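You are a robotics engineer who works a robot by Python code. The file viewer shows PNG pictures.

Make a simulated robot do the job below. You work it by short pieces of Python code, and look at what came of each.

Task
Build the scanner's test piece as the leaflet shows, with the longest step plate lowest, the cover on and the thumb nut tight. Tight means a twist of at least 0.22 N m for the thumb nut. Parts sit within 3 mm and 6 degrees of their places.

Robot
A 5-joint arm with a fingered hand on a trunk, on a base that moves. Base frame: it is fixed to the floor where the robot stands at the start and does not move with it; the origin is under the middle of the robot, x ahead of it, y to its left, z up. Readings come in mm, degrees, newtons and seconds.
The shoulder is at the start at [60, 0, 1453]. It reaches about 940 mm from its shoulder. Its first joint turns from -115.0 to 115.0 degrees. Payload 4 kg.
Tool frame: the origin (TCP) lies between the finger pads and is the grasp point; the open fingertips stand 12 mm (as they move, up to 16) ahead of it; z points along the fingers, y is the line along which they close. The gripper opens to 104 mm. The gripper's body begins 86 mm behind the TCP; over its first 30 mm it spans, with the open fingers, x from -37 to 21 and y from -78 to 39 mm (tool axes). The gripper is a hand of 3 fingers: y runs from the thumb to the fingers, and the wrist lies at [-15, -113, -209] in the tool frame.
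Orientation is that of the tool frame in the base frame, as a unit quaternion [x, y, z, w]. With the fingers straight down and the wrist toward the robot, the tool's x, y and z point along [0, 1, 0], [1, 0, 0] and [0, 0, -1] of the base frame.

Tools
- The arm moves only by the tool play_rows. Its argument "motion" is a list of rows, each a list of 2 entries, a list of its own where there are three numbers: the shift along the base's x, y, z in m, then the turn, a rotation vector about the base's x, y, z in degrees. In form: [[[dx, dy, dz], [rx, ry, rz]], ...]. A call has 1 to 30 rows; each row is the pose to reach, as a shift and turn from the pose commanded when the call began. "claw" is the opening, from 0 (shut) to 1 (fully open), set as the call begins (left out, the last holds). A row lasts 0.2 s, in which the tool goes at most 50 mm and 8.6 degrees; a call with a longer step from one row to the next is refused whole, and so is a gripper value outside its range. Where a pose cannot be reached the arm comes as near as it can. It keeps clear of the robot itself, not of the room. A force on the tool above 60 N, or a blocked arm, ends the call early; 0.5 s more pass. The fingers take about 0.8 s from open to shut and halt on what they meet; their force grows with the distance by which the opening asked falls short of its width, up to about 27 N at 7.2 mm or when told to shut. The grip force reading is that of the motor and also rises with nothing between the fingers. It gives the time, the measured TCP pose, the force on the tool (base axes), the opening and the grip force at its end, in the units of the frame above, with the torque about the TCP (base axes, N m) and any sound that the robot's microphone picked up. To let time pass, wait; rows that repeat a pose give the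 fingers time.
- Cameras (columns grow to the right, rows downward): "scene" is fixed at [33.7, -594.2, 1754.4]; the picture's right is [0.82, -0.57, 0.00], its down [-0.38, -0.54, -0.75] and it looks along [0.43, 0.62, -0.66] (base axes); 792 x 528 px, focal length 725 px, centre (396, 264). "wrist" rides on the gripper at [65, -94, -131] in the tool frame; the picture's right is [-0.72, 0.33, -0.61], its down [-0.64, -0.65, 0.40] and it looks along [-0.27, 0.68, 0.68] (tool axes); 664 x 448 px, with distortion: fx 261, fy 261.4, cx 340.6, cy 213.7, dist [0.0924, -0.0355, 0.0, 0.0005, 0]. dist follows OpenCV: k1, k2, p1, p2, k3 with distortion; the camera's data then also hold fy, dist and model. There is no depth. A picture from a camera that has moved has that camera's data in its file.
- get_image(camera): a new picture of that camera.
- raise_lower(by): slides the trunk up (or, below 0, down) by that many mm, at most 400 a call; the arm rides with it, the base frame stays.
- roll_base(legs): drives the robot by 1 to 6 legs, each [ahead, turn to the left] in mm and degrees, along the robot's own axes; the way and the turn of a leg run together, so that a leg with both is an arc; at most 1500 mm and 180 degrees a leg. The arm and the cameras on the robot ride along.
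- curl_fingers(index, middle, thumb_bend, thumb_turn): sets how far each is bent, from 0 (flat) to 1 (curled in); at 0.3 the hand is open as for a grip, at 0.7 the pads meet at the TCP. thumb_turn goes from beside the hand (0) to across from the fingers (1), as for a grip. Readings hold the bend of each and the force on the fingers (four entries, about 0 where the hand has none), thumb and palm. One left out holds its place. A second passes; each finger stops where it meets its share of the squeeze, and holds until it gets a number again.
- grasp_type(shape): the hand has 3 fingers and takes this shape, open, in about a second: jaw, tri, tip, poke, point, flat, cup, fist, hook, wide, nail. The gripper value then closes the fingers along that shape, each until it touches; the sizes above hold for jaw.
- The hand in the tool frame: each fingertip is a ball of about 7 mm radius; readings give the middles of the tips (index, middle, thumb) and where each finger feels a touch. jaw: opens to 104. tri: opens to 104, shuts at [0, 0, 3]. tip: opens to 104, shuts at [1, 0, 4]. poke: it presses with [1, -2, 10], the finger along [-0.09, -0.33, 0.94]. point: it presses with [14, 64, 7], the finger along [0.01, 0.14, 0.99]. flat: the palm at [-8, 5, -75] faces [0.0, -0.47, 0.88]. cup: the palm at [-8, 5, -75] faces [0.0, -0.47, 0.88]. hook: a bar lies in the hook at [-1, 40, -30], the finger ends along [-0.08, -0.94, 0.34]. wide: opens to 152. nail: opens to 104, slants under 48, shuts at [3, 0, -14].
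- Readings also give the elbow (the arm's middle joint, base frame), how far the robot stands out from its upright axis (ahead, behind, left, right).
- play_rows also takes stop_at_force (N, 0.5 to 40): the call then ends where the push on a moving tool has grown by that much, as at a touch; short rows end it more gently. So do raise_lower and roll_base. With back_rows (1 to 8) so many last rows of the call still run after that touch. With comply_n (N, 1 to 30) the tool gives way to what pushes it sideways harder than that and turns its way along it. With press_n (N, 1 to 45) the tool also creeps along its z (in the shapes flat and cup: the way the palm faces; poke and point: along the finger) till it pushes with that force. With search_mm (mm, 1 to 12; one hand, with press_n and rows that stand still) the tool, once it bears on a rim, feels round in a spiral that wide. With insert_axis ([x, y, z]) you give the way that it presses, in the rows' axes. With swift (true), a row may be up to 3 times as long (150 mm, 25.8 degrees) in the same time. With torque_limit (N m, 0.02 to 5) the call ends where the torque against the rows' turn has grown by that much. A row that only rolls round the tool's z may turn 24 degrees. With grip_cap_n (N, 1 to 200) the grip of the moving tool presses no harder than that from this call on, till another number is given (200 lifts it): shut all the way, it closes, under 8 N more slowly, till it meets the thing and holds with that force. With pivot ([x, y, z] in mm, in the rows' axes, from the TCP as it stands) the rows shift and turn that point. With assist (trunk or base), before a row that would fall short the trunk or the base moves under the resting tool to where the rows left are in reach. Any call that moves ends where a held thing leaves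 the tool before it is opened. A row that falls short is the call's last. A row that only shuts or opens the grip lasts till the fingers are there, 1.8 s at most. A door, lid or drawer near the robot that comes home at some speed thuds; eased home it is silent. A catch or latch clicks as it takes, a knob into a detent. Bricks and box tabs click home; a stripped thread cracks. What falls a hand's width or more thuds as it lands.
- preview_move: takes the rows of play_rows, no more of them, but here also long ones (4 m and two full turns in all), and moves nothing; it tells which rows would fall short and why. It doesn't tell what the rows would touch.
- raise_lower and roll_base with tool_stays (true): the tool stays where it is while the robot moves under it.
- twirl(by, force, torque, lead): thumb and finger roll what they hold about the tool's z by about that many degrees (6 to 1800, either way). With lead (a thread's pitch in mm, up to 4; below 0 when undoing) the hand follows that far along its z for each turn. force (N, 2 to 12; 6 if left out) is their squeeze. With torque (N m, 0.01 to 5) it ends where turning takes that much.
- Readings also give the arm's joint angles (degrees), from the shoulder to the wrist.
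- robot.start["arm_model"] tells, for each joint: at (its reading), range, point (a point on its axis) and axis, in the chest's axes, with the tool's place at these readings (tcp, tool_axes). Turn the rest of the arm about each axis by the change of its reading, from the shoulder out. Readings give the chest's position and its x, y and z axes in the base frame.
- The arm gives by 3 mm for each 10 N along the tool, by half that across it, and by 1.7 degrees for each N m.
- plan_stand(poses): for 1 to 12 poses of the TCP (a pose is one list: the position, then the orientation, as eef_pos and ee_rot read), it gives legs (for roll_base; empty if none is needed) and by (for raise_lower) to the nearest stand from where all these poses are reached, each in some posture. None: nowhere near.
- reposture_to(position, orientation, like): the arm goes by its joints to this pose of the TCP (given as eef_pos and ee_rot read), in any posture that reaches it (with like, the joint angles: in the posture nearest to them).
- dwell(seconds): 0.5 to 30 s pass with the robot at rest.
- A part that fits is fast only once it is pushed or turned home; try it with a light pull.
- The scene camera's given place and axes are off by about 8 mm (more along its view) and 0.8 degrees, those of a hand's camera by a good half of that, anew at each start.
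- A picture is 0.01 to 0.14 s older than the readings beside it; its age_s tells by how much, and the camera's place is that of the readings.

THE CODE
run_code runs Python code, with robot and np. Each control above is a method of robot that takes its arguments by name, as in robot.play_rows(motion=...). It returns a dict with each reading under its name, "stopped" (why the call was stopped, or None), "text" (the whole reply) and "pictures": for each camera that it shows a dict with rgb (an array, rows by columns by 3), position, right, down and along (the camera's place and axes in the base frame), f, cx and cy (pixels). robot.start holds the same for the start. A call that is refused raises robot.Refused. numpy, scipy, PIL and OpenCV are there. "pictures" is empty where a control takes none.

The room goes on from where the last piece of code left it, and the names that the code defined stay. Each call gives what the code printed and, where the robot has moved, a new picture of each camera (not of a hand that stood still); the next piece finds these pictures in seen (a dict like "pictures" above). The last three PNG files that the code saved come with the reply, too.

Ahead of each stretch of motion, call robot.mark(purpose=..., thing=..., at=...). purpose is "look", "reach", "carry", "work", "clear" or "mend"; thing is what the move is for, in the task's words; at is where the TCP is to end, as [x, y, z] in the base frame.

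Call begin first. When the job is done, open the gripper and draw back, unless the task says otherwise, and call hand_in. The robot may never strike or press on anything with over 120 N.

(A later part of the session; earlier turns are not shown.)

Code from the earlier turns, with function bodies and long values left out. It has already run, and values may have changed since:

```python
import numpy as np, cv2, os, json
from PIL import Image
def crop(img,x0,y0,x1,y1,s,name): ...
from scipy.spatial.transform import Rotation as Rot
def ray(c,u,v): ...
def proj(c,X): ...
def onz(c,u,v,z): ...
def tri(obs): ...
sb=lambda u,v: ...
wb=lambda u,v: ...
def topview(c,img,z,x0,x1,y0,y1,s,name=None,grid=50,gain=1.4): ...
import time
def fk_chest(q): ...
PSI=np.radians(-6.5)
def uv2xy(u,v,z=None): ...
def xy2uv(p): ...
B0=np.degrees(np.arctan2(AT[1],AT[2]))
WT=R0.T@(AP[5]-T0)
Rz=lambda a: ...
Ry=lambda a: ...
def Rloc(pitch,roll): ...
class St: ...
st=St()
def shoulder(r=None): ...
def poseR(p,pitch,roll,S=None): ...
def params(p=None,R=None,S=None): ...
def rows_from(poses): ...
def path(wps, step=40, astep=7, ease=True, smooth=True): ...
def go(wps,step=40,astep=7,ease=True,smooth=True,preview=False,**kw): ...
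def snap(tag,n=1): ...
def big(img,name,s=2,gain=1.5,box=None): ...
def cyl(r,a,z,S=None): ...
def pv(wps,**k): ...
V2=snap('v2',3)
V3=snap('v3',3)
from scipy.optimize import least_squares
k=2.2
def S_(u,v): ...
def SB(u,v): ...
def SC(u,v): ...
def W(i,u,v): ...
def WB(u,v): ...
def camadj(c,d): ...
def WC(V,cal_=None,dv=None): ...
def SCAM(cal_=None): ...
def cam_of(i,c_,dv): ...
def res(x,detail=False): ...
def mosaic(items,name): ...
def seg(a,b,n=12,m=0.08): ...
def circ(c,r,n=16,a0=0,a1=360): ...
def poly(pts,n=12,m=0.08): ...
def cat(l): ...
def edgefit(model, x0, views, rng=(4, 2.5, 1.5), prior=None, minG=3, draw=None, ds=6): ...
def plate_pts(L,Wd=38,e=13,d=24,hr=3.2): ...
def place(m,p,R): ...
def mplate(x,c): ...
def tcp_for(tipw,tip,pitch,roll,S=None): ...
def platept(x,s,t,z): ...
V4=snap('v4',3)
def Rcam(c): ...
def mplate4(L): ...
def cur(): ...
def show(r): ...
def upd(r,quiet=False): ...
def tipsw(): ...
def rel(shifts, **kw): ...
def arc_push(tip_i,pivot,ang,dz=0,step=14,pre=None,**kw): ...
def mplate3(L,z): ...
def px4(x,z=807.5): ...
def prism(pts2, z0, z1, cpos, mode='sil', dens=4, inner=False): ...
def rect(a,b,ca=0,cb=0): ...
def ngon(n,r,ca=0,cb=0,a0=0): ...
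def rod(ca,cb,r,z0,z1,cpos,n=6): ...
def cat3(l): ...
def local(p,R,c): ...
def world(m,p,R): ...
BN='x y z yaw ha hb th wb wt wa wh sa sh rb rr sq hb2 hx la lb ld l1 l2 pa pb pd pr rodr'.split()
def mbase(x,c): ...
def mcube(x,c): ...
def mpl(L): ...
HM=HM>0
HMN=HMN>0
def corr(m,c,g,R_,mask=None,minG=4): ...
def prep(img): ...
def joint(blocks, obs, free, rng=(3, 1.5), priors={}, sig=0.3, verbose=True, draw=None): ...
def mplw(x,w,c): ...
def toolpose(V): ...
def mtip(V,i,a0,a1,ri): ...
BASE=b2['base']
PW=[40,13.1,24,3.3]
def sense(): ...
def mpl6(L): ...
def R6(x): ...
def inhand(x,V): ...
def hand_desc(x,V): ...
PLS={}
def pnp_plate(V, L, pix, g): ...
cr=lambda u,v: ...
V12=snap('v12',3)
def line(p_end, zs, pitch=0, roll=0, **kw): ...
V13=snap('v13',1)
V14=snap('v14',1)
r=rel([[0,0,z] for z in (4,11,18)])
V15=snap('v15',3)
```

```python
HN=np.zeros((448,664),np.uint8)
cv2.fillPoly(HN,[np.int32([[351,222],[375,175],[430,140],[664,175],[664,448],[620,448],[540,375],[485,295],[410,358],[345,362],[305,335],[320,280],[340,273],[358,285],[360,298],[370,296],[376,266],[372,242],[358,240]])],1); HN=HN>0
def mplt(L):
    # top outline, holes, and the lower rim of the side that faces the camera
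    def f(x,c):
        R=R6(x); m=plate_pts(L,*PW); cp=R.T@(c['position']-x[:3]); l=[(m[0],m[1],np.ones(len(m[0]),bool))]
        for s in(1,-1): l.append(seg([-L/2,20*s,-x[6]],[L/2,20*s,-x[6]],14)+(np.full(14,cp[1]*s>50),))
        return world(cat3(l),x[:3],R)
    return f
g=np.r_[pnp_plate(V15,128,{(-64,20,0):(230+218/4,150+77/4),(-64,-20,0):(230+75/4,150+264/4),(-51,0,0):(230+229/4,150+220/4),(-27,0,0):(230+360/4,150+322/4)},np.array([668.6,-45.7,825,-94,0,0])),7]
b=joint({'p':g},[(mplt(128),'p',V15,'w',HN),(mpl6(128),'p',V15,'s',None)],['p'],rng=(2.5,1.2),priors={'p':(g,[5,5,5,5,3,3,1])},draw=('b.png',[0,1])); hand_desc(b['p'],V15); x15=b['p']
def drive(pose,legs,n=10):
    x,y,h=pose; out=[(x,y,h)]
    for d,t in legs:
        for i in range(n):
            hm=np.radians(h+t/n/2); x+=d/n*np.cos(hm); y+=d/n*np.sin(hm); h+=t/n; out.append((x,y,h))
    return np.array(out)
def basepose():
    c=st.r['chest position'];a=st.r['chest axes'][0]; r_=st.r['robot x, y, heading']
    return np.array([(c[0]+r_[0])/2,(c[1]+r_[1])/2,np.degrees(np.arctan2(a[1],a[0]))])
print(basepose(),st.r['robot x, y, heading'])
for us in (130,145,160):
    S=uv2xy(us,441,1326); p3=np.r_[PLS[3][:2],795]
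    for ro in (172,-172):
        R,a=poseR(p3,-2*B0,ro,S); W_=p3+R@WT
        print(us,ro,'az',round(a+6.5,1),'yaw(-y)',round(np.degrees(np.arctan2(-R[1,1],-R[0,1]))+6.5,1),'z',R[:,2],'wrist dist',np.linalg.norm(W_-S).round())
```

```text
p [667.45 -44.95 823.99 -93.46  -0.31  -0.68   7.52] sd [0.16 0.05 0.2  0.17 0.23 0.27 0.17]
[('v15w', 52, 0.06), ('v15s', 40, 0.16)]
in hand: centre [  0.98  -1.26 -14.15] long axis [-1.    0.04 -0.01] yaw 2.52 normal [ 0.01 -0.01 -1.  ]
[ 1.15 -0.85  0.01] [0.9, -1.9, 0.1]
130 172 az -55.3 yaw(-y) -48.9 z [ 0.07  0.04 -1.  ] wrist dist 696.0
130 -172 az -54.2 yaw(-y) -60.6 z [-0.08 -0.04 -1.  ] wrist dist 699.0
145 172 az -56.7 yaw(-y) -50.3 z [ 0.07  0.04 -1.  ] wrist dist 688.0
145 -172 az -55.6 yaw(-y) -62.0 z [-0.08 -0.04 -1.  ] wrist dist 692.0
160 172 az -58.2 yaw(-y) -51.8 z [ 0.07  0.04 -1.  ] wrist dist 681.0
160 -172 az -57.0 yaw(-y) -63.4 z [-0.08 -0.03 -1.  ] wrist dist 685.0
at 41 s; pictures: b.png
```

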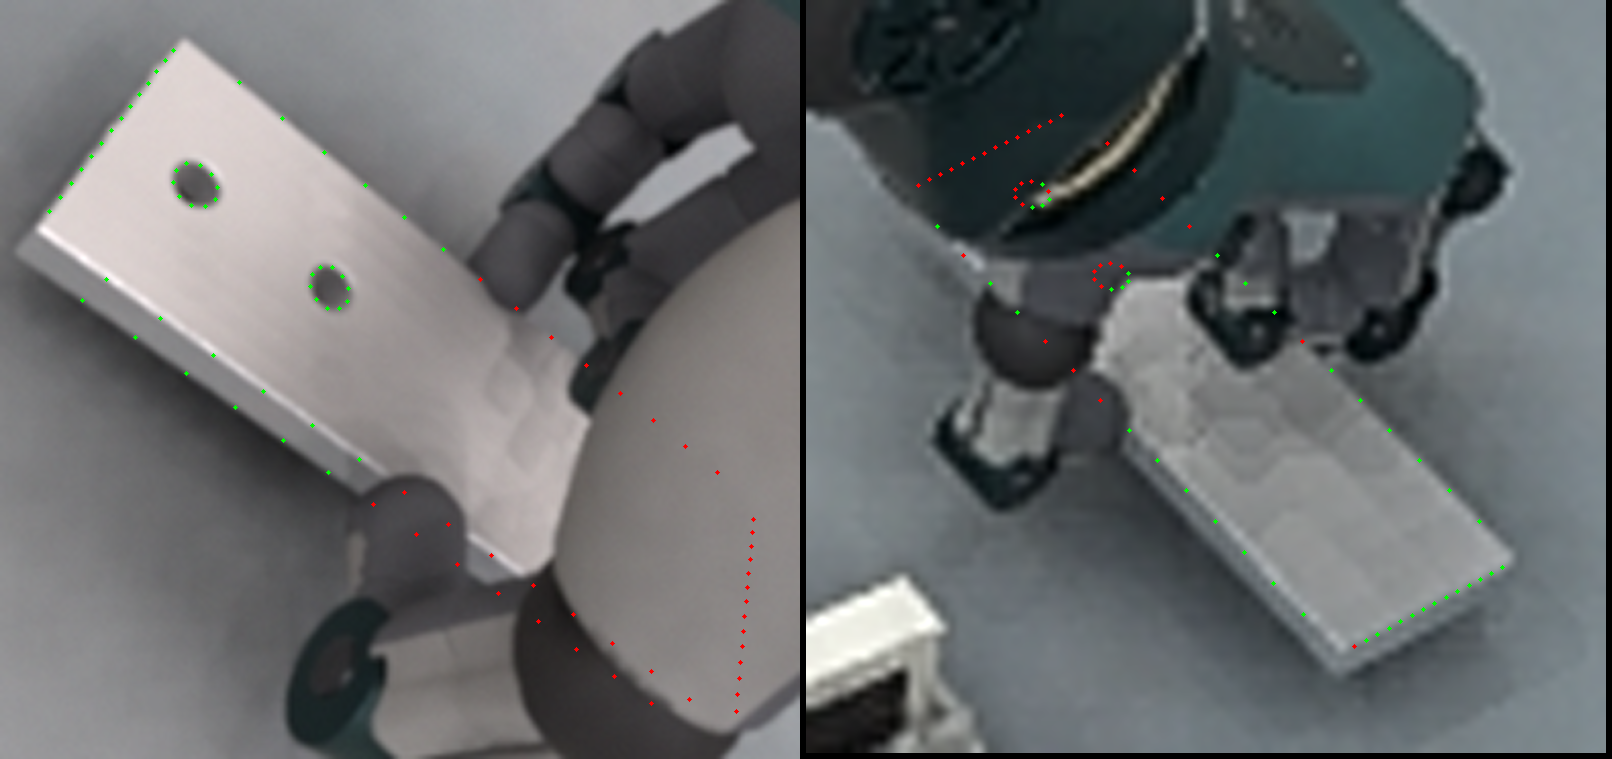

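```python
def legs2(target,d1=60,start=None):
    s=basepose() if start is None else start
    so=least_squares(lambda x:(drive(s,[(d1,x[0]),(x[1],x[2])])[-1]-target)*[1,1,5],[70,np.linalg.norm(target[:2]-s[:2]),-20])
    return [[float(d1),float(so.x[0])],[float(so.x[1]),float(so.x[2])]]
def stand(us,vs,h):
    hb=h+np.degrees(PSI); return np.r_[uv2xy(us,vs)-60*np.array([np.cos(np.radians(hb)),np.sin(np.radians(hb))]),hb]
tb=stand(150,446,52); lg=legs2(tb,50); print(tb,lg)
tr=drive(basepose(),lg); hand=np.array([xy2uv(t[:2]+Rz(t[2])[:2,:2]@[690,-46]) for t in tr]); print(hand[::2].round().T); print(np.array([xy2uv(t) for t in tr])[::2].round().T)
robot.mark(purpose='carry',thing='longest step plate',at=[748,355,808])
r=go([([667,-46,850],0,0),([625,-43,920],0,0)],step=30); print(r['stands out'])
```

```text
[157.47 383.36  45.5 ] [[50.0, 94.97217087408518], [385.1149960556954, -49.47790045201726]]
[[692. 653. 543. 374. 164. -65.  46. 168. 300. 437. 574.]
 [ 32. 258. 459. 613. 703. 721. 803. 865. 905. 921. 914.]]
[[  1.  11.  19.  25.  28.  27.  19.  23.  41.  71. 113.]
 [ -1.   2.   8.  16.  25.  35. 112. 189. 263. 334. 399.]]
t 42.2 pos [625.45 -43.03 921.28] uv [626.3   28.05] pitch/roll/az [ 0.15  0.02 -5.94] yawY -5.9 F [0.2, -0.1, -1.7] T [0.0, -0.03, -0.02] w 35.2 g 10.1 stop None
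   ['touch: [[-0.5, 20.8, -11.1], -, [0.6, -19.7, -12.0]]']
[691.0, 286.0, 326.0, 326.0]
at 42 s; pictures: scene, wrist
```

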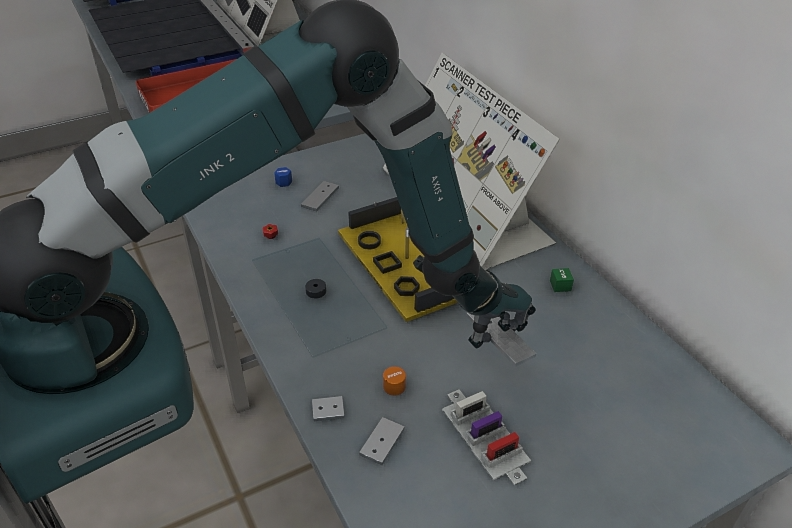

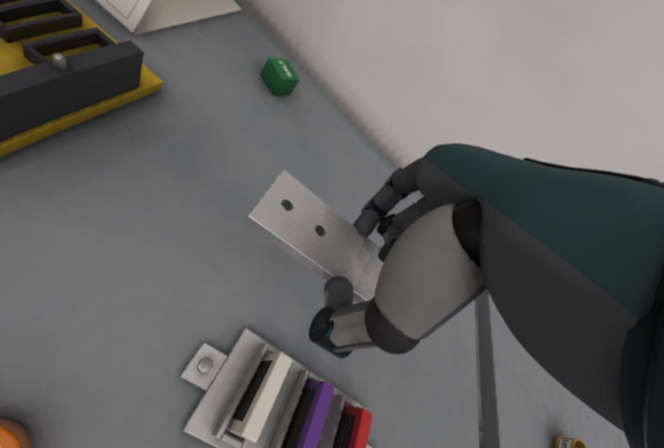

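```python
assert st.r['width']>33 and st.r['gripper_force']>7
r=upd(robot.roll_base(legs=lg)); print(r['robot x, y, heading'],r['chest position'],basepose(),tb,r['stands out'],r['finger forces'])
V16=snap('v16',3); big(V16['w']['rgb'],'a.png',2.2); big(V16['s']['rgb'],'b.png',2,1.7)
```

```text
t 49.5 pos [624.97 797.79 920.85] uv [530.64 863.41] pitch/roll/az [ 0.05  0.41 39.34] yawY 39.0 F [0.3, 0.0, -1.6] T [-0.01, 0.01, -0.03] w 34.8 g 10.0 stop None
   ['touch: [[0.0, 21.7, -11.5], -, [0.1, -20.4, -13.6]]']
[156.8, 380.7, 45.1] [154.8, 384.4, 1325.0] [155.8  382.55  45.23] [157.47 383.36  45.5 ] [691.0, 286.0, 326.0, 326.0] [8.1, 0.0, 0.0, 0.1, 8.1, 0.0]
at 49 s; pictures: scene, wrist, a.png, b.png
```

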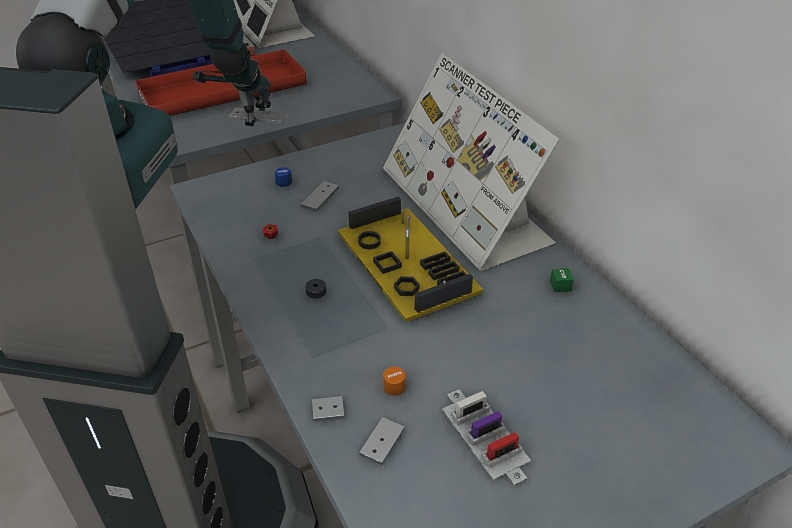

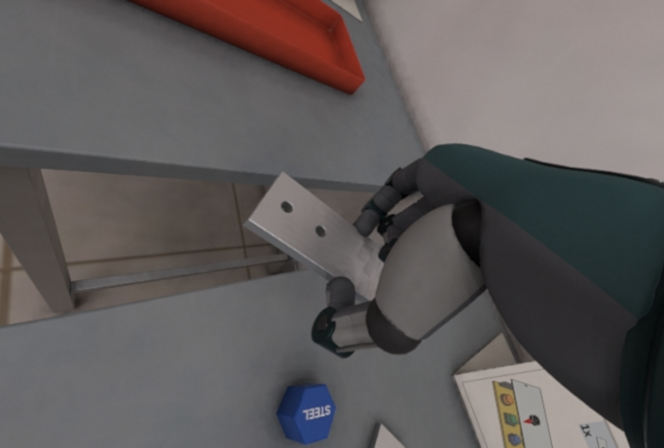

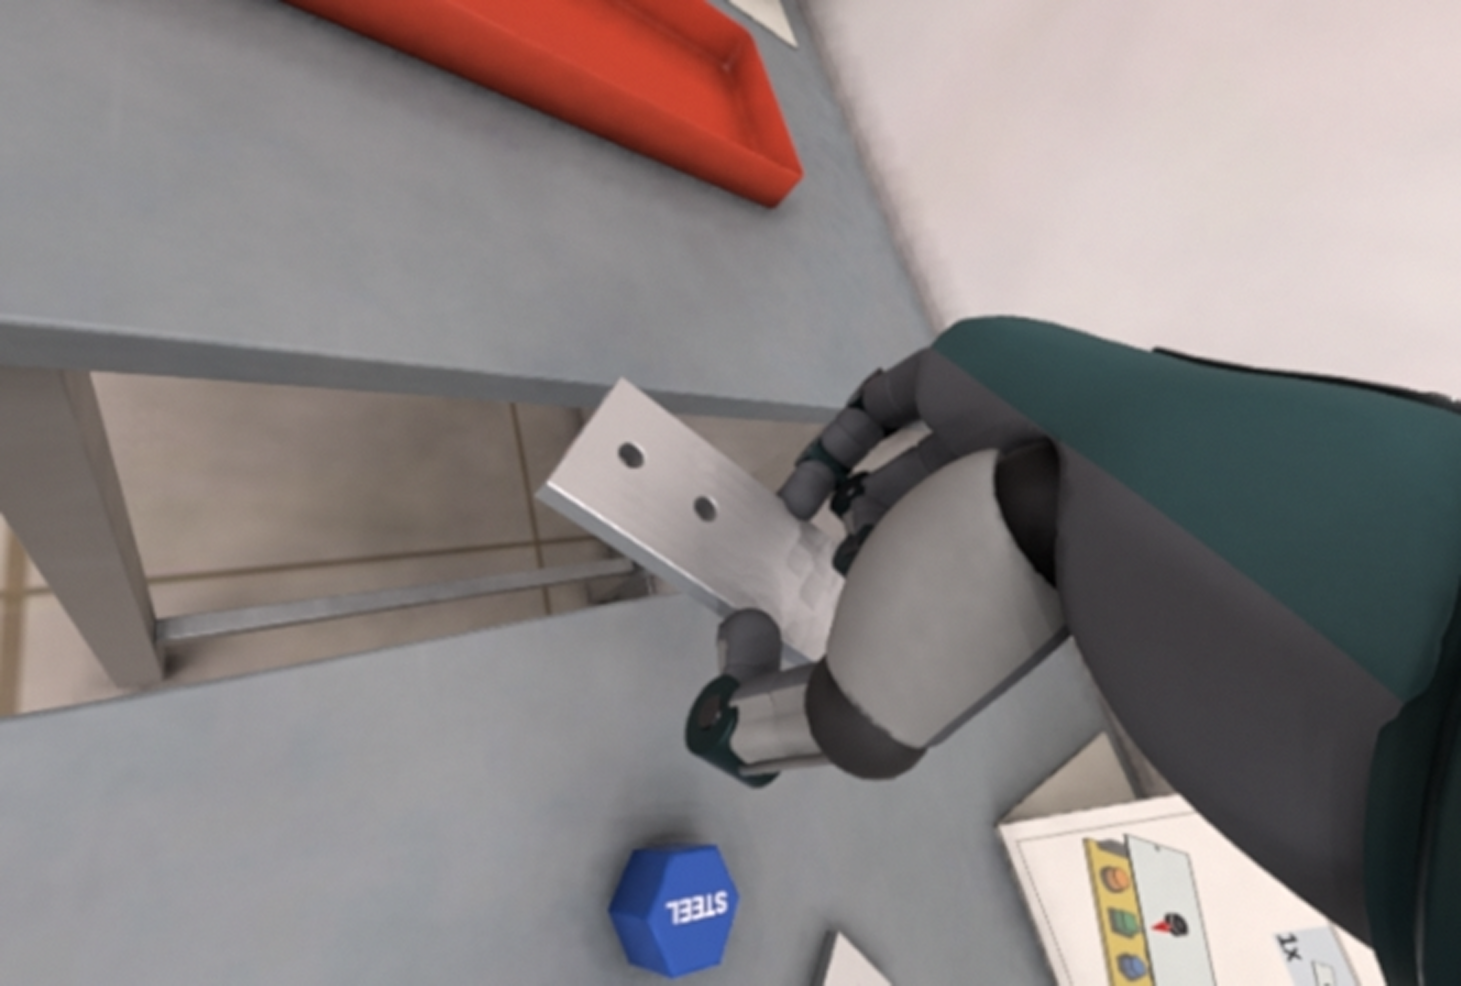

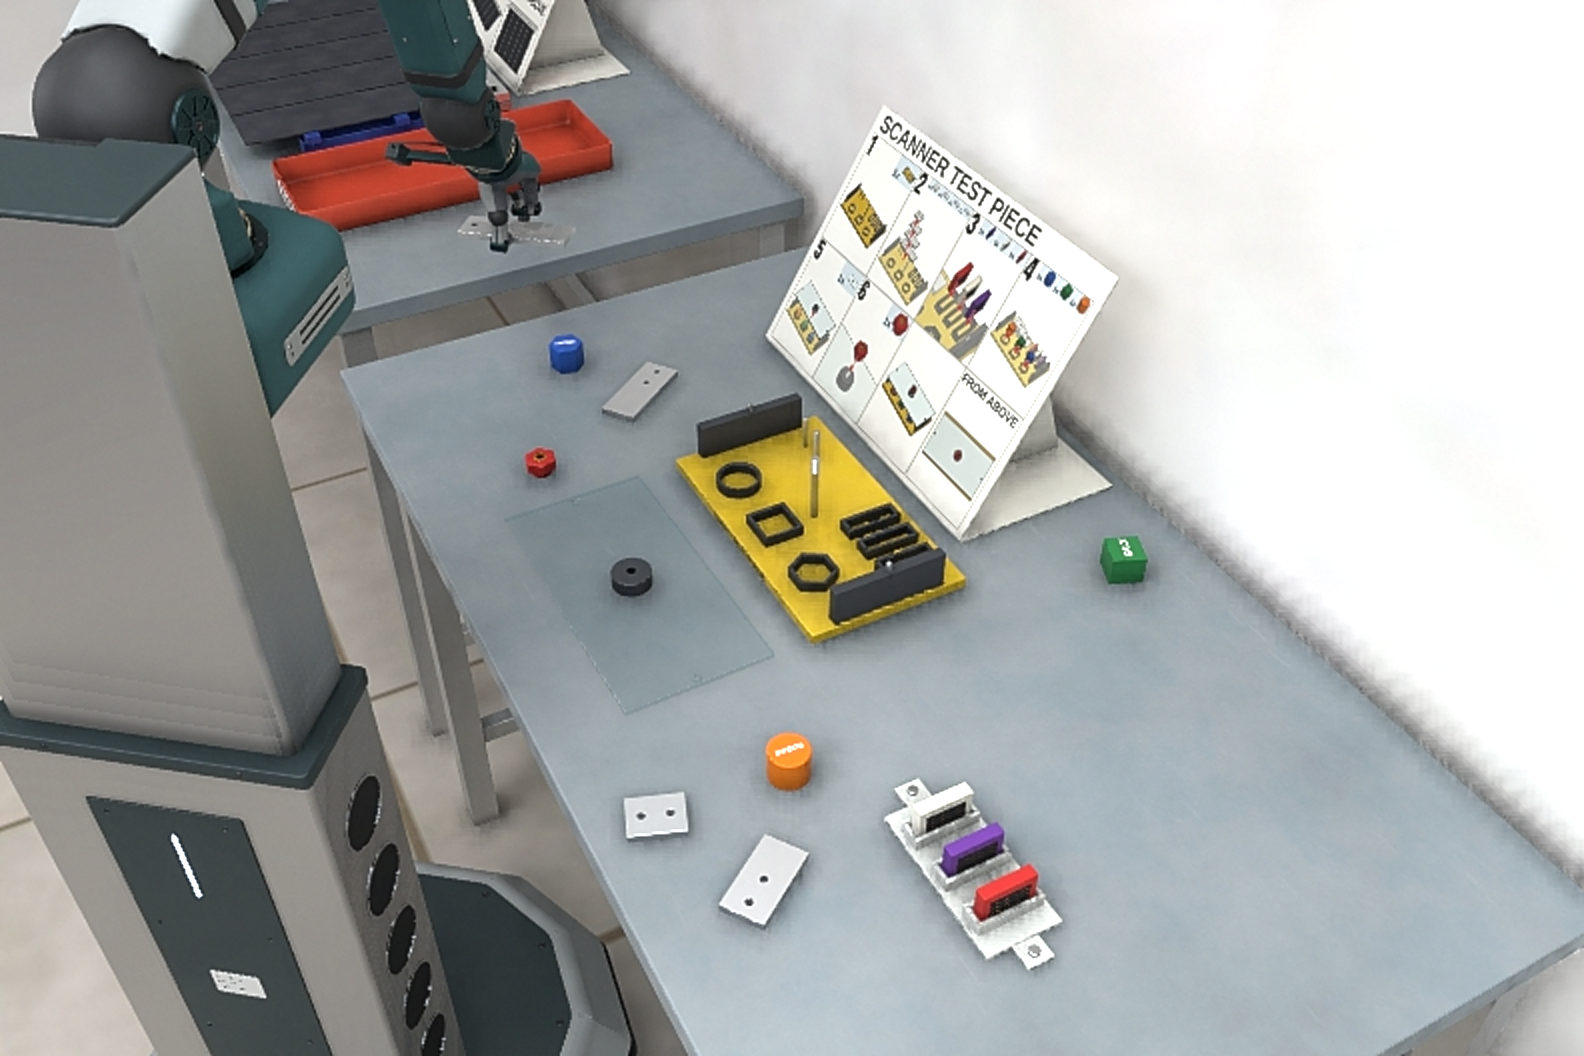

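```python
bp=basepose()
for u,v in [(420,864),(495,874),(600,940),(630,1045)]:
    print([ (Rz(-bp[2])@(onz(SCAM(),u/2,v/2,z)-[bp[0],bp[1],0])).round() for z in (150,250)])
SH=[shoulder()]
def Bw(a,b_,z,B=None):
    B=BASE if B is None else B
    return np.r_[B[:2]+Rz(B[3])[:2,:2]@[a,b_],z]
tH,RH=inhand(x15,V15)
def solve_place(target,yaw,tH,RH,free_pitch=True):
    # TCP, pitch, roll that put the held part's origin at target with the given yaw, level along the arm
    def f(x):
        R,_=poseR(x[:3],x[3],x[4]); Rp=R@RH; yw=np.degrees(np.arctan2(Rp[1,0],Rp[0,0])); n=Rp[:,2]
        rad=R[:,1].copy();rad[2]=0;rad/=np.linalg.norm(rad)
        return np.r_[x[:3]+R@tH-target,(yw-yaw+180)%360-180,np.degrees(n@rad)]
    x=least_squares(f,np.r_[target,0,0]).x; R,_=poseR(x[:3],x[3],x[4]); return x[:3],x[3],x[4],np.degrees(np.arccos((R@RH)[2,2]))
pT,pi_,ro_,tilt=solve_place(Bw(48,55.1,868),BASE[3]-90,tH,RH); print(pT,pi_,ro_,tilt)
robot.mark(purpose='carry',thing='longest step plate',at=[float(pT[0]),float(pT[1]),808])
r=go([(cyl(575,26,921),0,0),(cyl(570,12,918),0,0)])
V17=snap('v17',3); big(V17['w']['rgb'],'a.png',2.2)
r=go([(pT+[-3,35,45],pi_,ro_),(pT,pi_,ro_)],step=30)
V18=snap('v18',3); big(V18['w']['rgb'],'b.png',2.2)
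```

```text
[array([292.,  85., 150.]), array([225.,  43., 250.])]
[array([294., -19., 150.]), array([227., -55., 250.])]
[array([ 221., -184.,  150.]), array([ 159., -210.,  250.])]
[array([  86., -259.,  150.]), array([  33., -280.,  250.])]
[747.58 352.91 853.84] -0.6439102146578367 -0.17937311612033652 0.44875235009080705
t 51.7 pos [755.07 547.21 915.92] uv [688.27 629.17] pitch/roll/az [-0.25  0.06 10.64] yawY 10.6 F [0.3, -0.4, -1.4] T [-0.01, -0.03, -0.01] w 34.7 g 10.4 stop None
   ['touch: [[0.3, 20.9, -12.0], -, [0.2, -19.5, -13.2]]']
t 54.0 pos [748.74 350.6  856.1 ] uv [704.24 433.11] pitch/roll/az [-0.24 -0.32 -9.43] yawY -9.1 F [-0.5, -0.2, -1.4] T [-0.03, -0.01, 0.02] w 33.7 g 9.8 stop None
   ['touch: [[0.3, 19.8, -11.8], -, [-0.2, -19.1, -12.0]]']
at 54 s; pictures: scene, wrist, a.png, b.png
```

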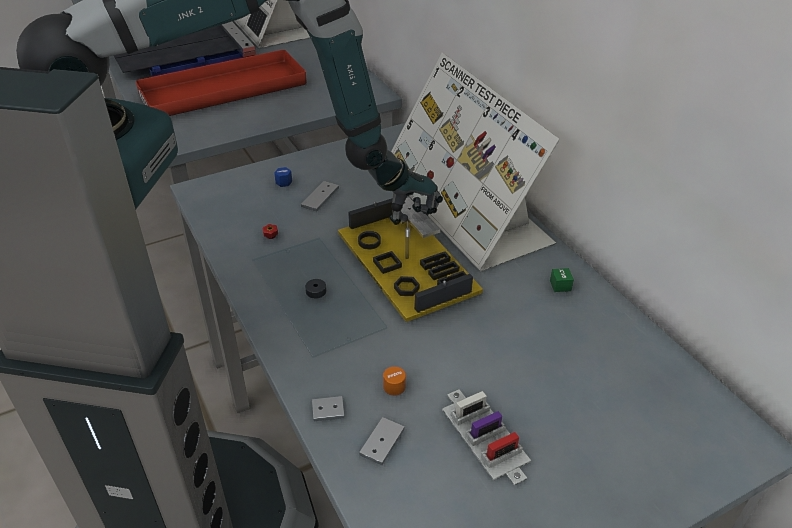

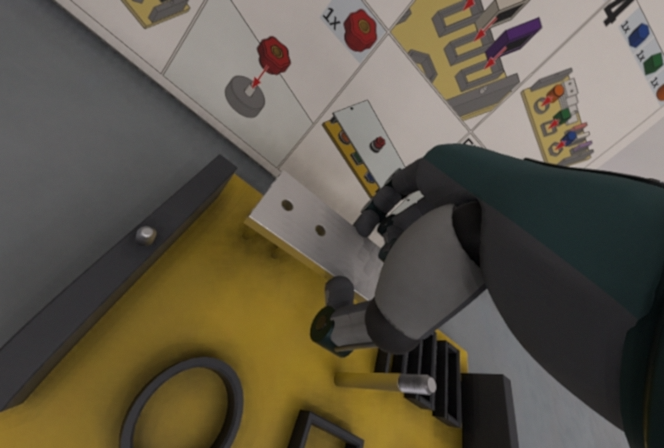

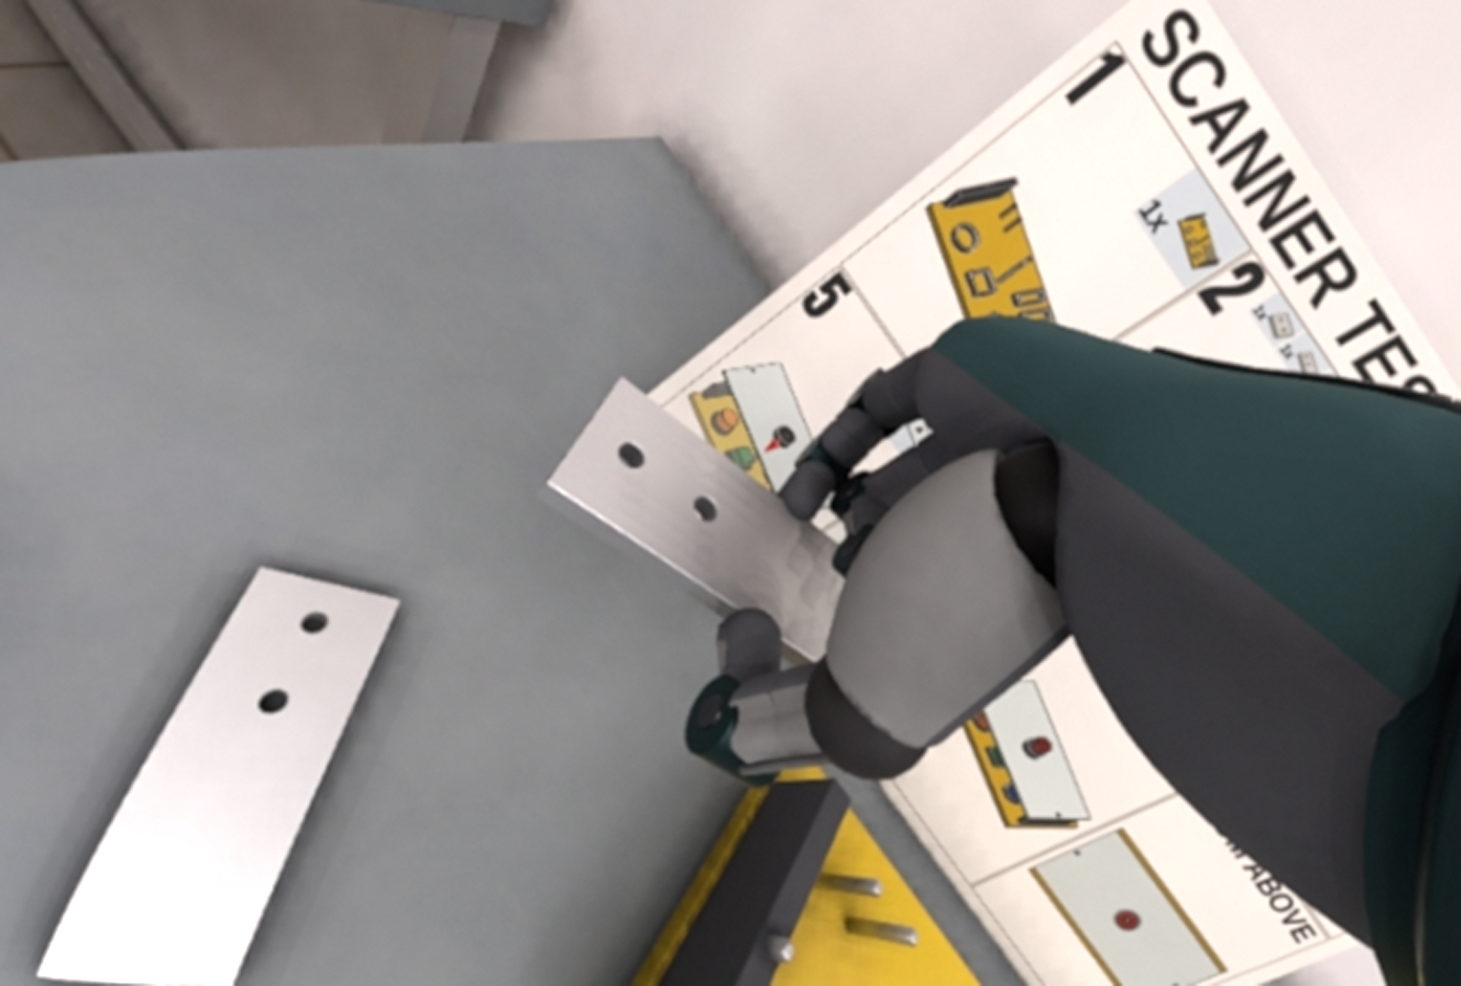

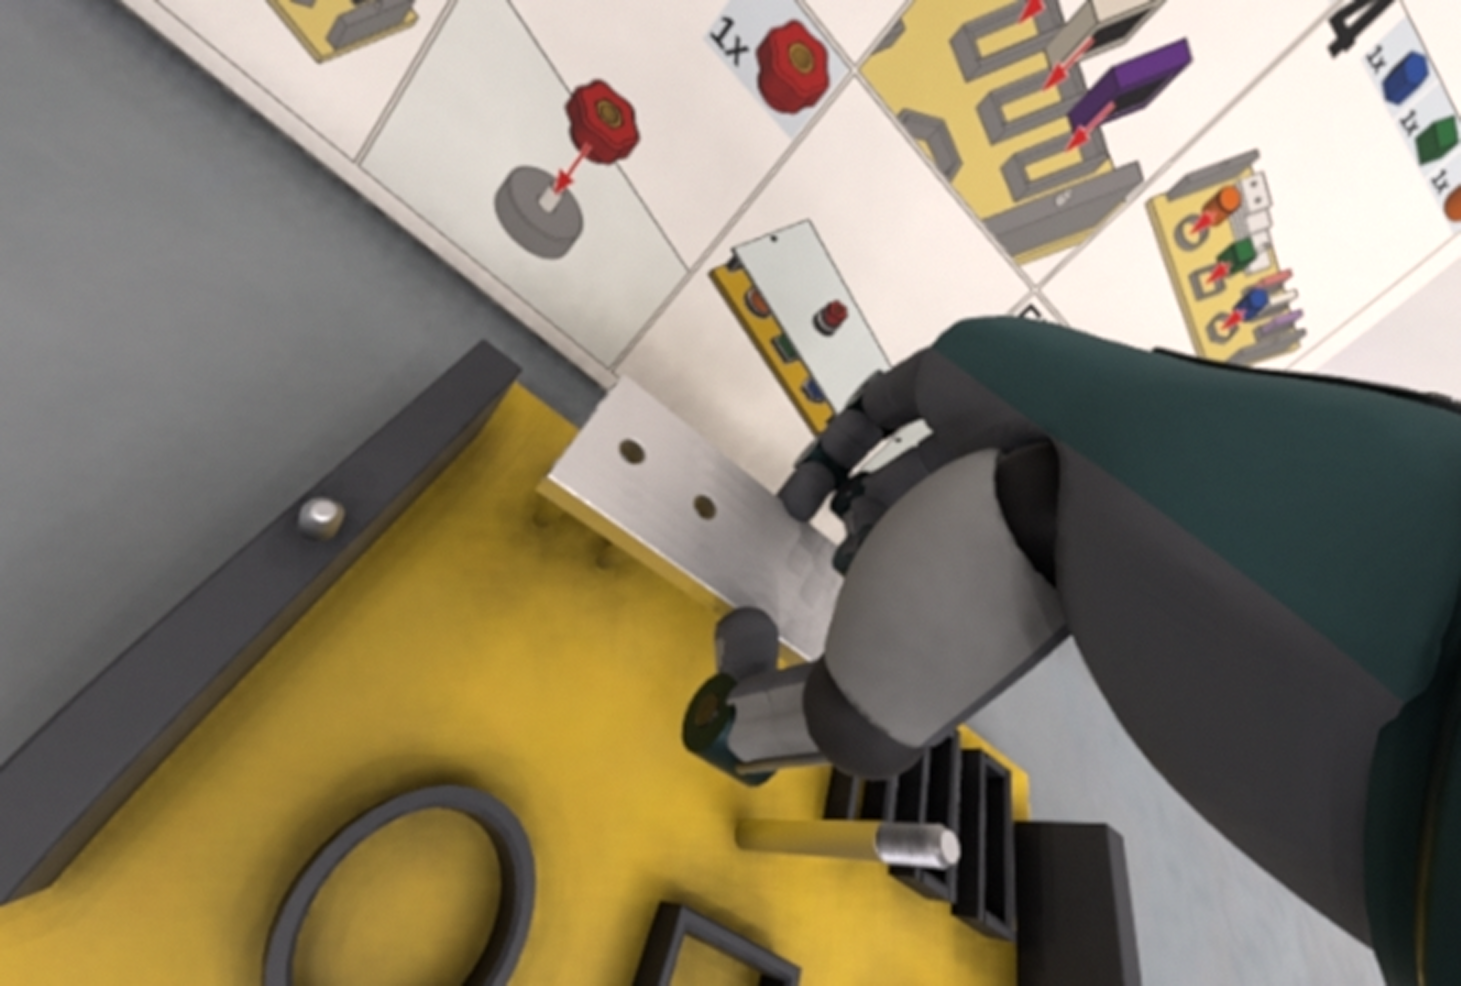

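```python
def addmask(M,c,pts3,grow=3):
    m=M.astype(np.uint8).copy(); q=proj(c,pts3); h=cv2.convexHull(np.int32(q.round())); t=np.zeros_like(m); cv2.fillConvexPoly(t,h,1)
    return (m|cv2.dilate(t,np.ones((2*grow+1,2*grow+1),np.uint8)))>0
def boxpts(x,L,Wd=40,th=7.5): return np.array([x[:3]+R6(x)@[s*L/2,t*Wd/2,z] for s in(-1,1) for t in(-1,1) for z in(0,-th)])
def plate_guess(V,tH,RH,th=7.3):
    p,R=toolpose(V); Rp=R@RH; n=Rp[:,2]; rv=np.cross([0,0,1],n); Rt=Rot.from_rotvec(rv).as_matrix(); Ry_=Rt.T@Rp
    return np.r_[p+R@tH,np.degrees(np.arctan2(Ry_[1,0],Ry_[0,0])),np.degrees(rv[:2]),th]
g=plate_guess(V18,tH,RH)
b=joint({'p':g},[(mplt(128),'p',V18,'w',HN)],['p'],rng=(2.5,1.2),priors={'p':(g,[2,2,2,3,2,2,.3])}); hand_desc(b['p'],V18); x18=b['p']
M18=addmask(HN,WC(V18),boxpts(x18,128)); M17=addmask(HN,WC(V17),boxpts(plate_guess(V17,tH,RH),128))
t0=time.time()
bl={'base':BASE,'dv_v17':np.zeros(6),'dv_v18':np.zeros(6)}
pri={'dv_v17':(np.zeros(6),[2,2,2,.15,.15,.15]),'dv_v18':(np.zeros(6),[2,2,2,.15,.15,.15])}
b=joint(bl,[(mbase,'base',V17,'w',M17),(mbase,'base',V18,'w',M18)],['dv_v17','dv_v18'],rng=(5,3,1.5),priors=pri,draw=('a.png',[1]))
joint(b,[(mbase,'base',V17,'w',M17)],['dv_v17'],rng=(1.5,),priors=pri,draw=('b.png',[0]),verbose=False)
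big(V17['w']['rgb'],'c.png',12,box=(340,370,440,448)); print(time.time()-t0)
```

```text
p [747.09 352.08 871.44 -96.04  -0.06   1.16   7.16] sd [0.27 0.09 0.37 0.27 0.44 0.36 0.16]
[('v18w', 49, 0.11)]
in hand: centre [  0.86  -1.3  -14.61] long axis [-1.    0.05 -0.  ] yaw 3.10 normal [ 0.    0.02 -1.  ]
dv_v17 [ 1.34  0.47 -0.05  0.01 -0.12  0.05] sd [0.48 0.75 0.62 0.13 0.11 0.09]
dv_v18 [-0.75  2.41  1.65  0.09  0.01 -0.03] sd [0.23 0.21 0.15 0.07 0.06 0.05]
[('v17w', 51, 0.12), ('v18w', 111, 0.26)]
2.08363938331604
at 54 s; pictures: a.png, b.png, c.png
```

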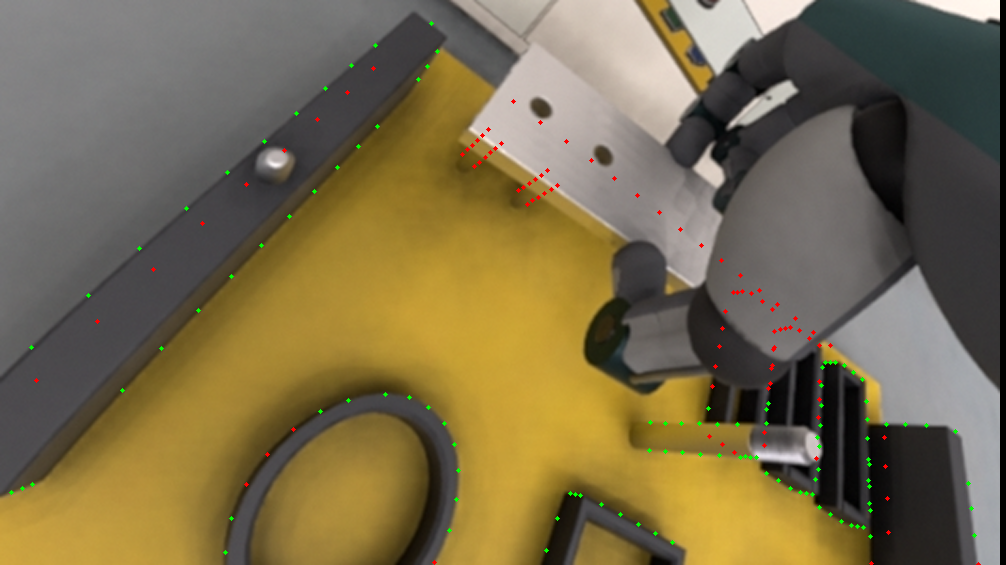

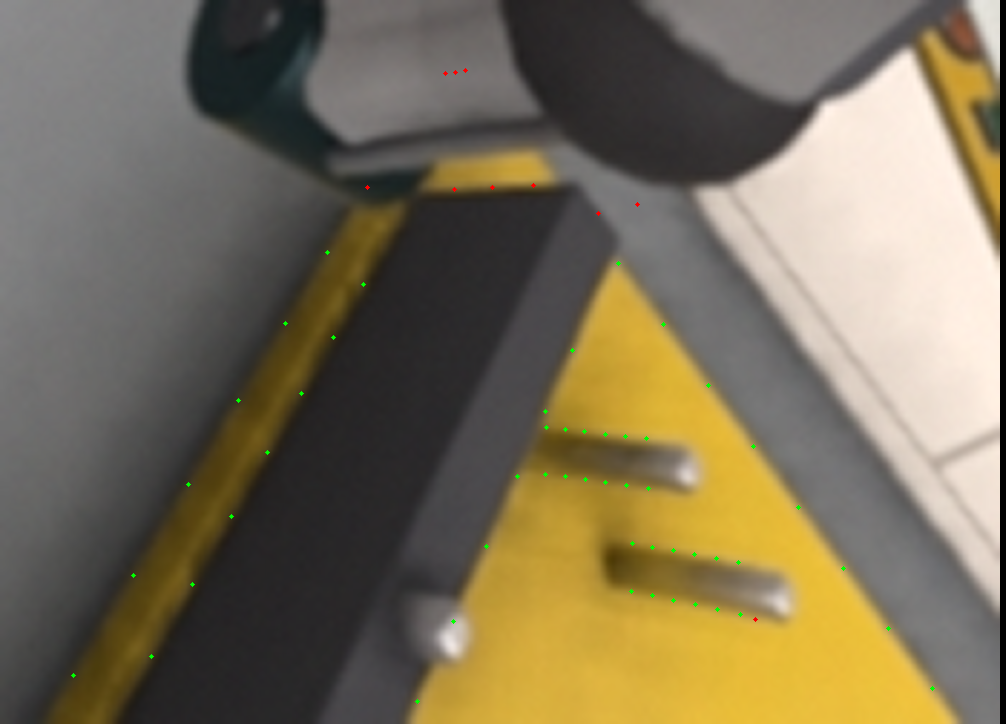

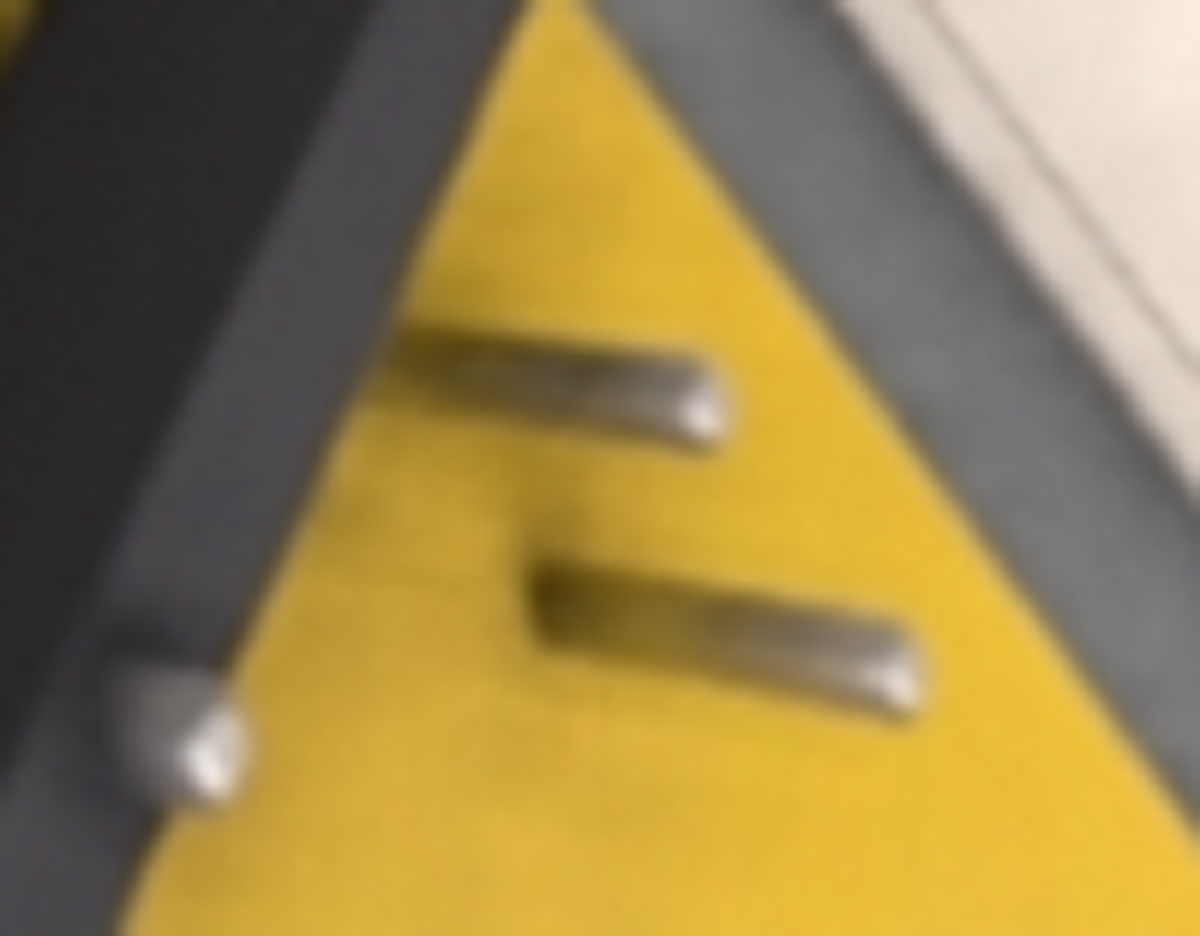

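```python
t0=time.time()
def mbase(x,c):
    b=dict(zip(BN,x)); p=x[:3];R=Rz(x[3]);cp=local(p,R,c)
    l=[prism(rect(b['ha'],b['hb']),-b['th'],0,cp,'sil',[10,16,10,16])]
    for s in(1,-1): l.append(prism(rect(b['wa'],b['wt'],0,s*b['wb']),0,b['wh'],cp,'sil',[14,2,14,2]))
    for z,far in((b['sh'],True),(0,False)):
        Pn,Tn=circ([b['sa'],b['rb'],z],b['rr'],36); nn=Pn[:,:2]-[b['sa'],b['rb']]; F=((cp[:2]-Pn[:,:2])*nn).sum(1)>0
        l.append((Pn,Tn,F!=far))
    l.append(prism(rect(b['sq'],b['sq'],b['sa'],0),0,b['sh'],cp,'sil',6))
    l.append(prism(ngon(6,b['hx']/np.cos(np.pi/6),b['sa'],b['hb2'],30),0,b['sh'],cp,'sil',3))
    for i in range(3): l.append(prism(rect(b['l1'],b['l2'],b['la'],b['lb']+i*b['ld']),0,b['sh'],cp,'sil',[6,3,6,3]))
    l+=[rod(b['pa'],b['pb'],b['pr'],2,32,cp,10),rod(b['pa'],b['pb']+b['pd'],b['pr'],2,32,cp,10),rod(0,0,b['rodr'],0,70,cp,12)]
    Pn,Tn,Vd=cat3(l)
    # hide what lies behind the walls or the slots
    if x is not None:
        bx=[([-b['wa'],s*b['wb']-b['wt'],0],[b['wa'],s*b['wb']+b['wt'],b['wh']]) for s in(1,-1)]+[([b['la']-b['l1'],b['lb']+i*b['ld']-b['l2'],0],[b['la']+b['l1'],b['lb']+i*b['ld']+b['l2'],b['sh']]) for i in range(3)]
        D=cp-Pn
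        for lo,hi in bx:
            t1=(np.array(lo)+0.6-Pn)/D;t2=(np.array(hi)-0.6-Pn)/D; tn=np.minimum(t1,t2).max(1);tf=np.maximum(t1,t2).min(1); Vd=Vd&~((tn<tf)&(tf>0))
    return world((Pn,Tn,Vd),p,R)
bl={'base':BASE,'dv_v17':b['dv_v17'],'dv_v18':b['dv_v18'],'dv_v2':np.zeros(6),'dv_v3':np.zeros(6)}
pri={'dv_v17':(np.zeros(6),[2,2,2,.1,.1,.1]),'dv_v18':(np.zeros(6),[2,2,2,.1,.1,.1]),'dv_v2':(np.zeros(6),[.5,.5,.5,.05,.05,.05]),'dv_v3':(np.zeros(6),[.5,.5,.5,.05,.05,.05]),'base':(BASE,2)}
ob=[(mbase,'base',V18,'w',M18),(mbase,'base',V17,'w',M17),(mbase,'base',V2,'w',HMN),(mbase,'base',V3,'w',HMN),(mbase,'base',V16,'s',None),(mbase,'base',V4,'w',HM)]
b=joint(bl,ob,['base','dv_v17','dv_v18','dv_v2','dv_v3'],rng=(3,1.5),priors=pri,draw=('a.png',[0]))
print({k_:round(float(v),1) for k_,v in zip(BN,b['base'])}); print(time.time()-t0); bb18=b
```

```text
base [692.4  304.56 815.62  -6.53  83.73 148.9   12.33 141.44   5.86  59.33  38.77 -44.84  11.41  79.8   23.26  21.34 -79.77  21.38  41.71 -40.16 -33.75  29.19
  10.45  47.55 105.39 -24.04   2.88   3.98] sd [0.24 0.32 0.33 0.03 0.11 0.18 0.29 0.11 0.02 0.08 0.11 0.06 0.1  0.09 0.04 0.05 0.11 0.06 0.07 0.09 0.06 0.05 0.04 0.19 0.18 0.13 0.04 0.03]
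dv_v17 [ 0.7   0.24 -1.82  0.01  0.01 -0.02] sd [0.6  0.73 0.89 0.09 0.09 0.08]
dv_v18 [ 0.16  2.69  1.1   0.14 -0.08 -0.01] sd [0.43 0.33 0.2  0.05 0.05 0.04]
dv_v2 [ 0.11  0.01  0.12 -0.02  0.03 -0.02] sd [0.3  0.3  0.29 0.04 0.04 0.03]
dv_v3 [ 0.16  0.16  0.5   0.02  0.01 -0.02] sd [0.32 0.31 0.31 0.04 0.04 0.04]
[('v18w', 143, 0.12), ('v17w', 73, 0.08), ('v2w', 305, 0.11), ('v3w', 148, 0.08), ('v16s', 323, 0.13), ('v4w', 4, 0.6)]
{'x': 692.4, 'y': 304.6, 'z': 815.6, 'yaw': -6.5, 'ha': 83.7, 'hb': 148.9, 'th': 12.3, 'wb': 141.4, 'wt': 5.9, 'wa': 59.3, 'wh': 38.8, 'sa': -44.8, 'sh': 11.4, 'rb': 79.8, 'rr': 23.3, 'sq': 21.3, 'hb2': -79.8, 'hx': 21.4, 'la': 41.7, 'lb': -40.2, 'ld': -33.7, 'l1': 29.2, 'l2': 10.4, 'pa': 47.5, 'pb': 105.4, 'pd': -24.0, 'pr': 2.9, 'rodr': 4.0}
61.22283959388733
at 54 s; pictures: a.png
```

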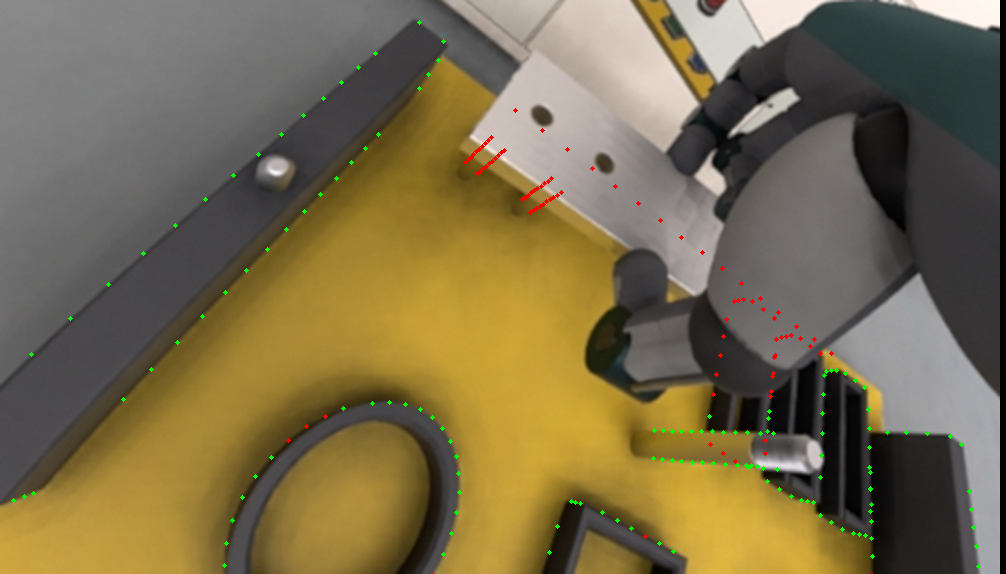

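```python
BASE=bb18['base'].copy(); Bd=dict(zip(BN,BASE))
def toB(X,B): return Rz(-B[3])@(np.array(X)-B[:3])
def fit_base(V,mask,B=None,draw=None,rng=(5,2.5,1.3),dv0=None):
    n='dv_'+V['tag']
    b=joint({'base':BASE if B is None else B,n:np.zeros(6) if dv0 is None else dv0},[(mbase,'base',V,'w',mask)],[n],rng=rng,priors={n:(np.zeros(6),[3,3,3,.1,.1,.1])},draw=(draw,[0]) if draw else None)
    V['dv']=b[n]; return b[n]
def toreal(V,X):
    # a point measured with the view's plain camera -> the frame of the base model
    c0=WC(V);c1=WC(V,None,V['dv']); return c1['position']+Rcam(c1)@Rcam(c0).T@(X-c0['position'])
def holes_err(V,x,L):
    out=[]
    for s,pb in((-L/2+PW[1],Bd['pb']),(-L/2+PW[1]+24,Bd['pb']-24)):
        h=toB(toreal(V,x[:3]+R6(x)@[s,0,-x[6]]),BASE); out.append(h-[Bd['pa'],pb,0])
    out=np.array(out); print('holes minus pins (a,b,height of underside)',out[0],out[1],'yaw err %.2f'%np.degrees((out[1,0]-out[0,0])/24)); return out
V18['dv']=bb18['dv_v18']
e=holes_err(V18,x18,128)
c=WC(V18,None,V18['dv'])
print('pin feet predicted',proj(c,[Bw(Bd['pa'],Bd['pb'],BASE[2]),Bw(Bd['pa'],Bd['pb']-24,BASE[2])]))
im=np.clip(cv2.resize(V18['w']['rgb'][190:275,230:335].astype(np.float32),None,fx=12,fy=12,interpolation=cv2.INTER_CUBIC)*2,0,255).astype(np.uint8)
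for pb in(Bd['pb'],Bd['pb']-24):
    for q in proj(c,circ(Bw(Bd['pa'],pb,BASE[2]),2.9,20)[0]): cv2.circle(im,tuple(((q-[230,190])*12).astype(int)),2,(255,0,0),-1)
Image.fromarray(im).save('a.png')
for V in(V15,V16,V17):
    g=plate_guess(V,tH,RH); b=joint({'p':g},[(mplt(128),'p',V,'w',HN)],['p'],rng=(2.5,1.2),priors={'p':(g,[2,2,2,3,2,2,.3])},verbose=False); hand_desc(b['p'],V)
print('pin top',tri([(WC(V17,None,bb18['dv_v17']),340+705/12,370+407/12),(WC(V2),628/k,260/k),(SCAM(),240+815/5,150+298/5)]),tri([(WC(V17,None,bb18['dv_v17']),340+900/12,370+677/12),(WC(V2),645/k,289/k),(SCAM(),240+841/5,150+327/5)]),Bw(Bd['pa'],Bd['pb'],0),Bw(Bd['pa'],Bd['pb']-24,0))
```

```text
holes minus pins (a,b,height of underside) [-0.11 -2.8  46.83] [ 0.15 -2.8  46.87] yaw err 0.61
pin feet predicted [[246.87 235.94]
 [275.35 255.32]]
in hand: centre [  1.03  -1.82 -14.8 ] long axis [-1.    0.04 -0.01] yaw 2.48 normal [ 0.   -0.01 -1.  ]
in hand: centre [  0.52  -1.03 -14.77] long axis [-1.    0.07 -0.02] yaw 4.15 normal [ 0.02  0.   -1.  ]
in hand: centre [  0.34  -0.6  -14.14] long axis [-1.    0.07 -0.01] yaw 4.30 normal [ 0.01 -0.   -1.  ]
pin top (array([751.65, 404.03, 850.6 ]), [0.2024368328612357, 0.3243592801812709, 0.29950187208538837]) (array([748.47, 380.85, 851.34]), [0.3898945503532317, 0.6538565827373948, 0.5058008204148469]) [751.62 403.86   0.  ] [748.89 380.02   0.  ]
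at 54 s; pictures: a.png
```

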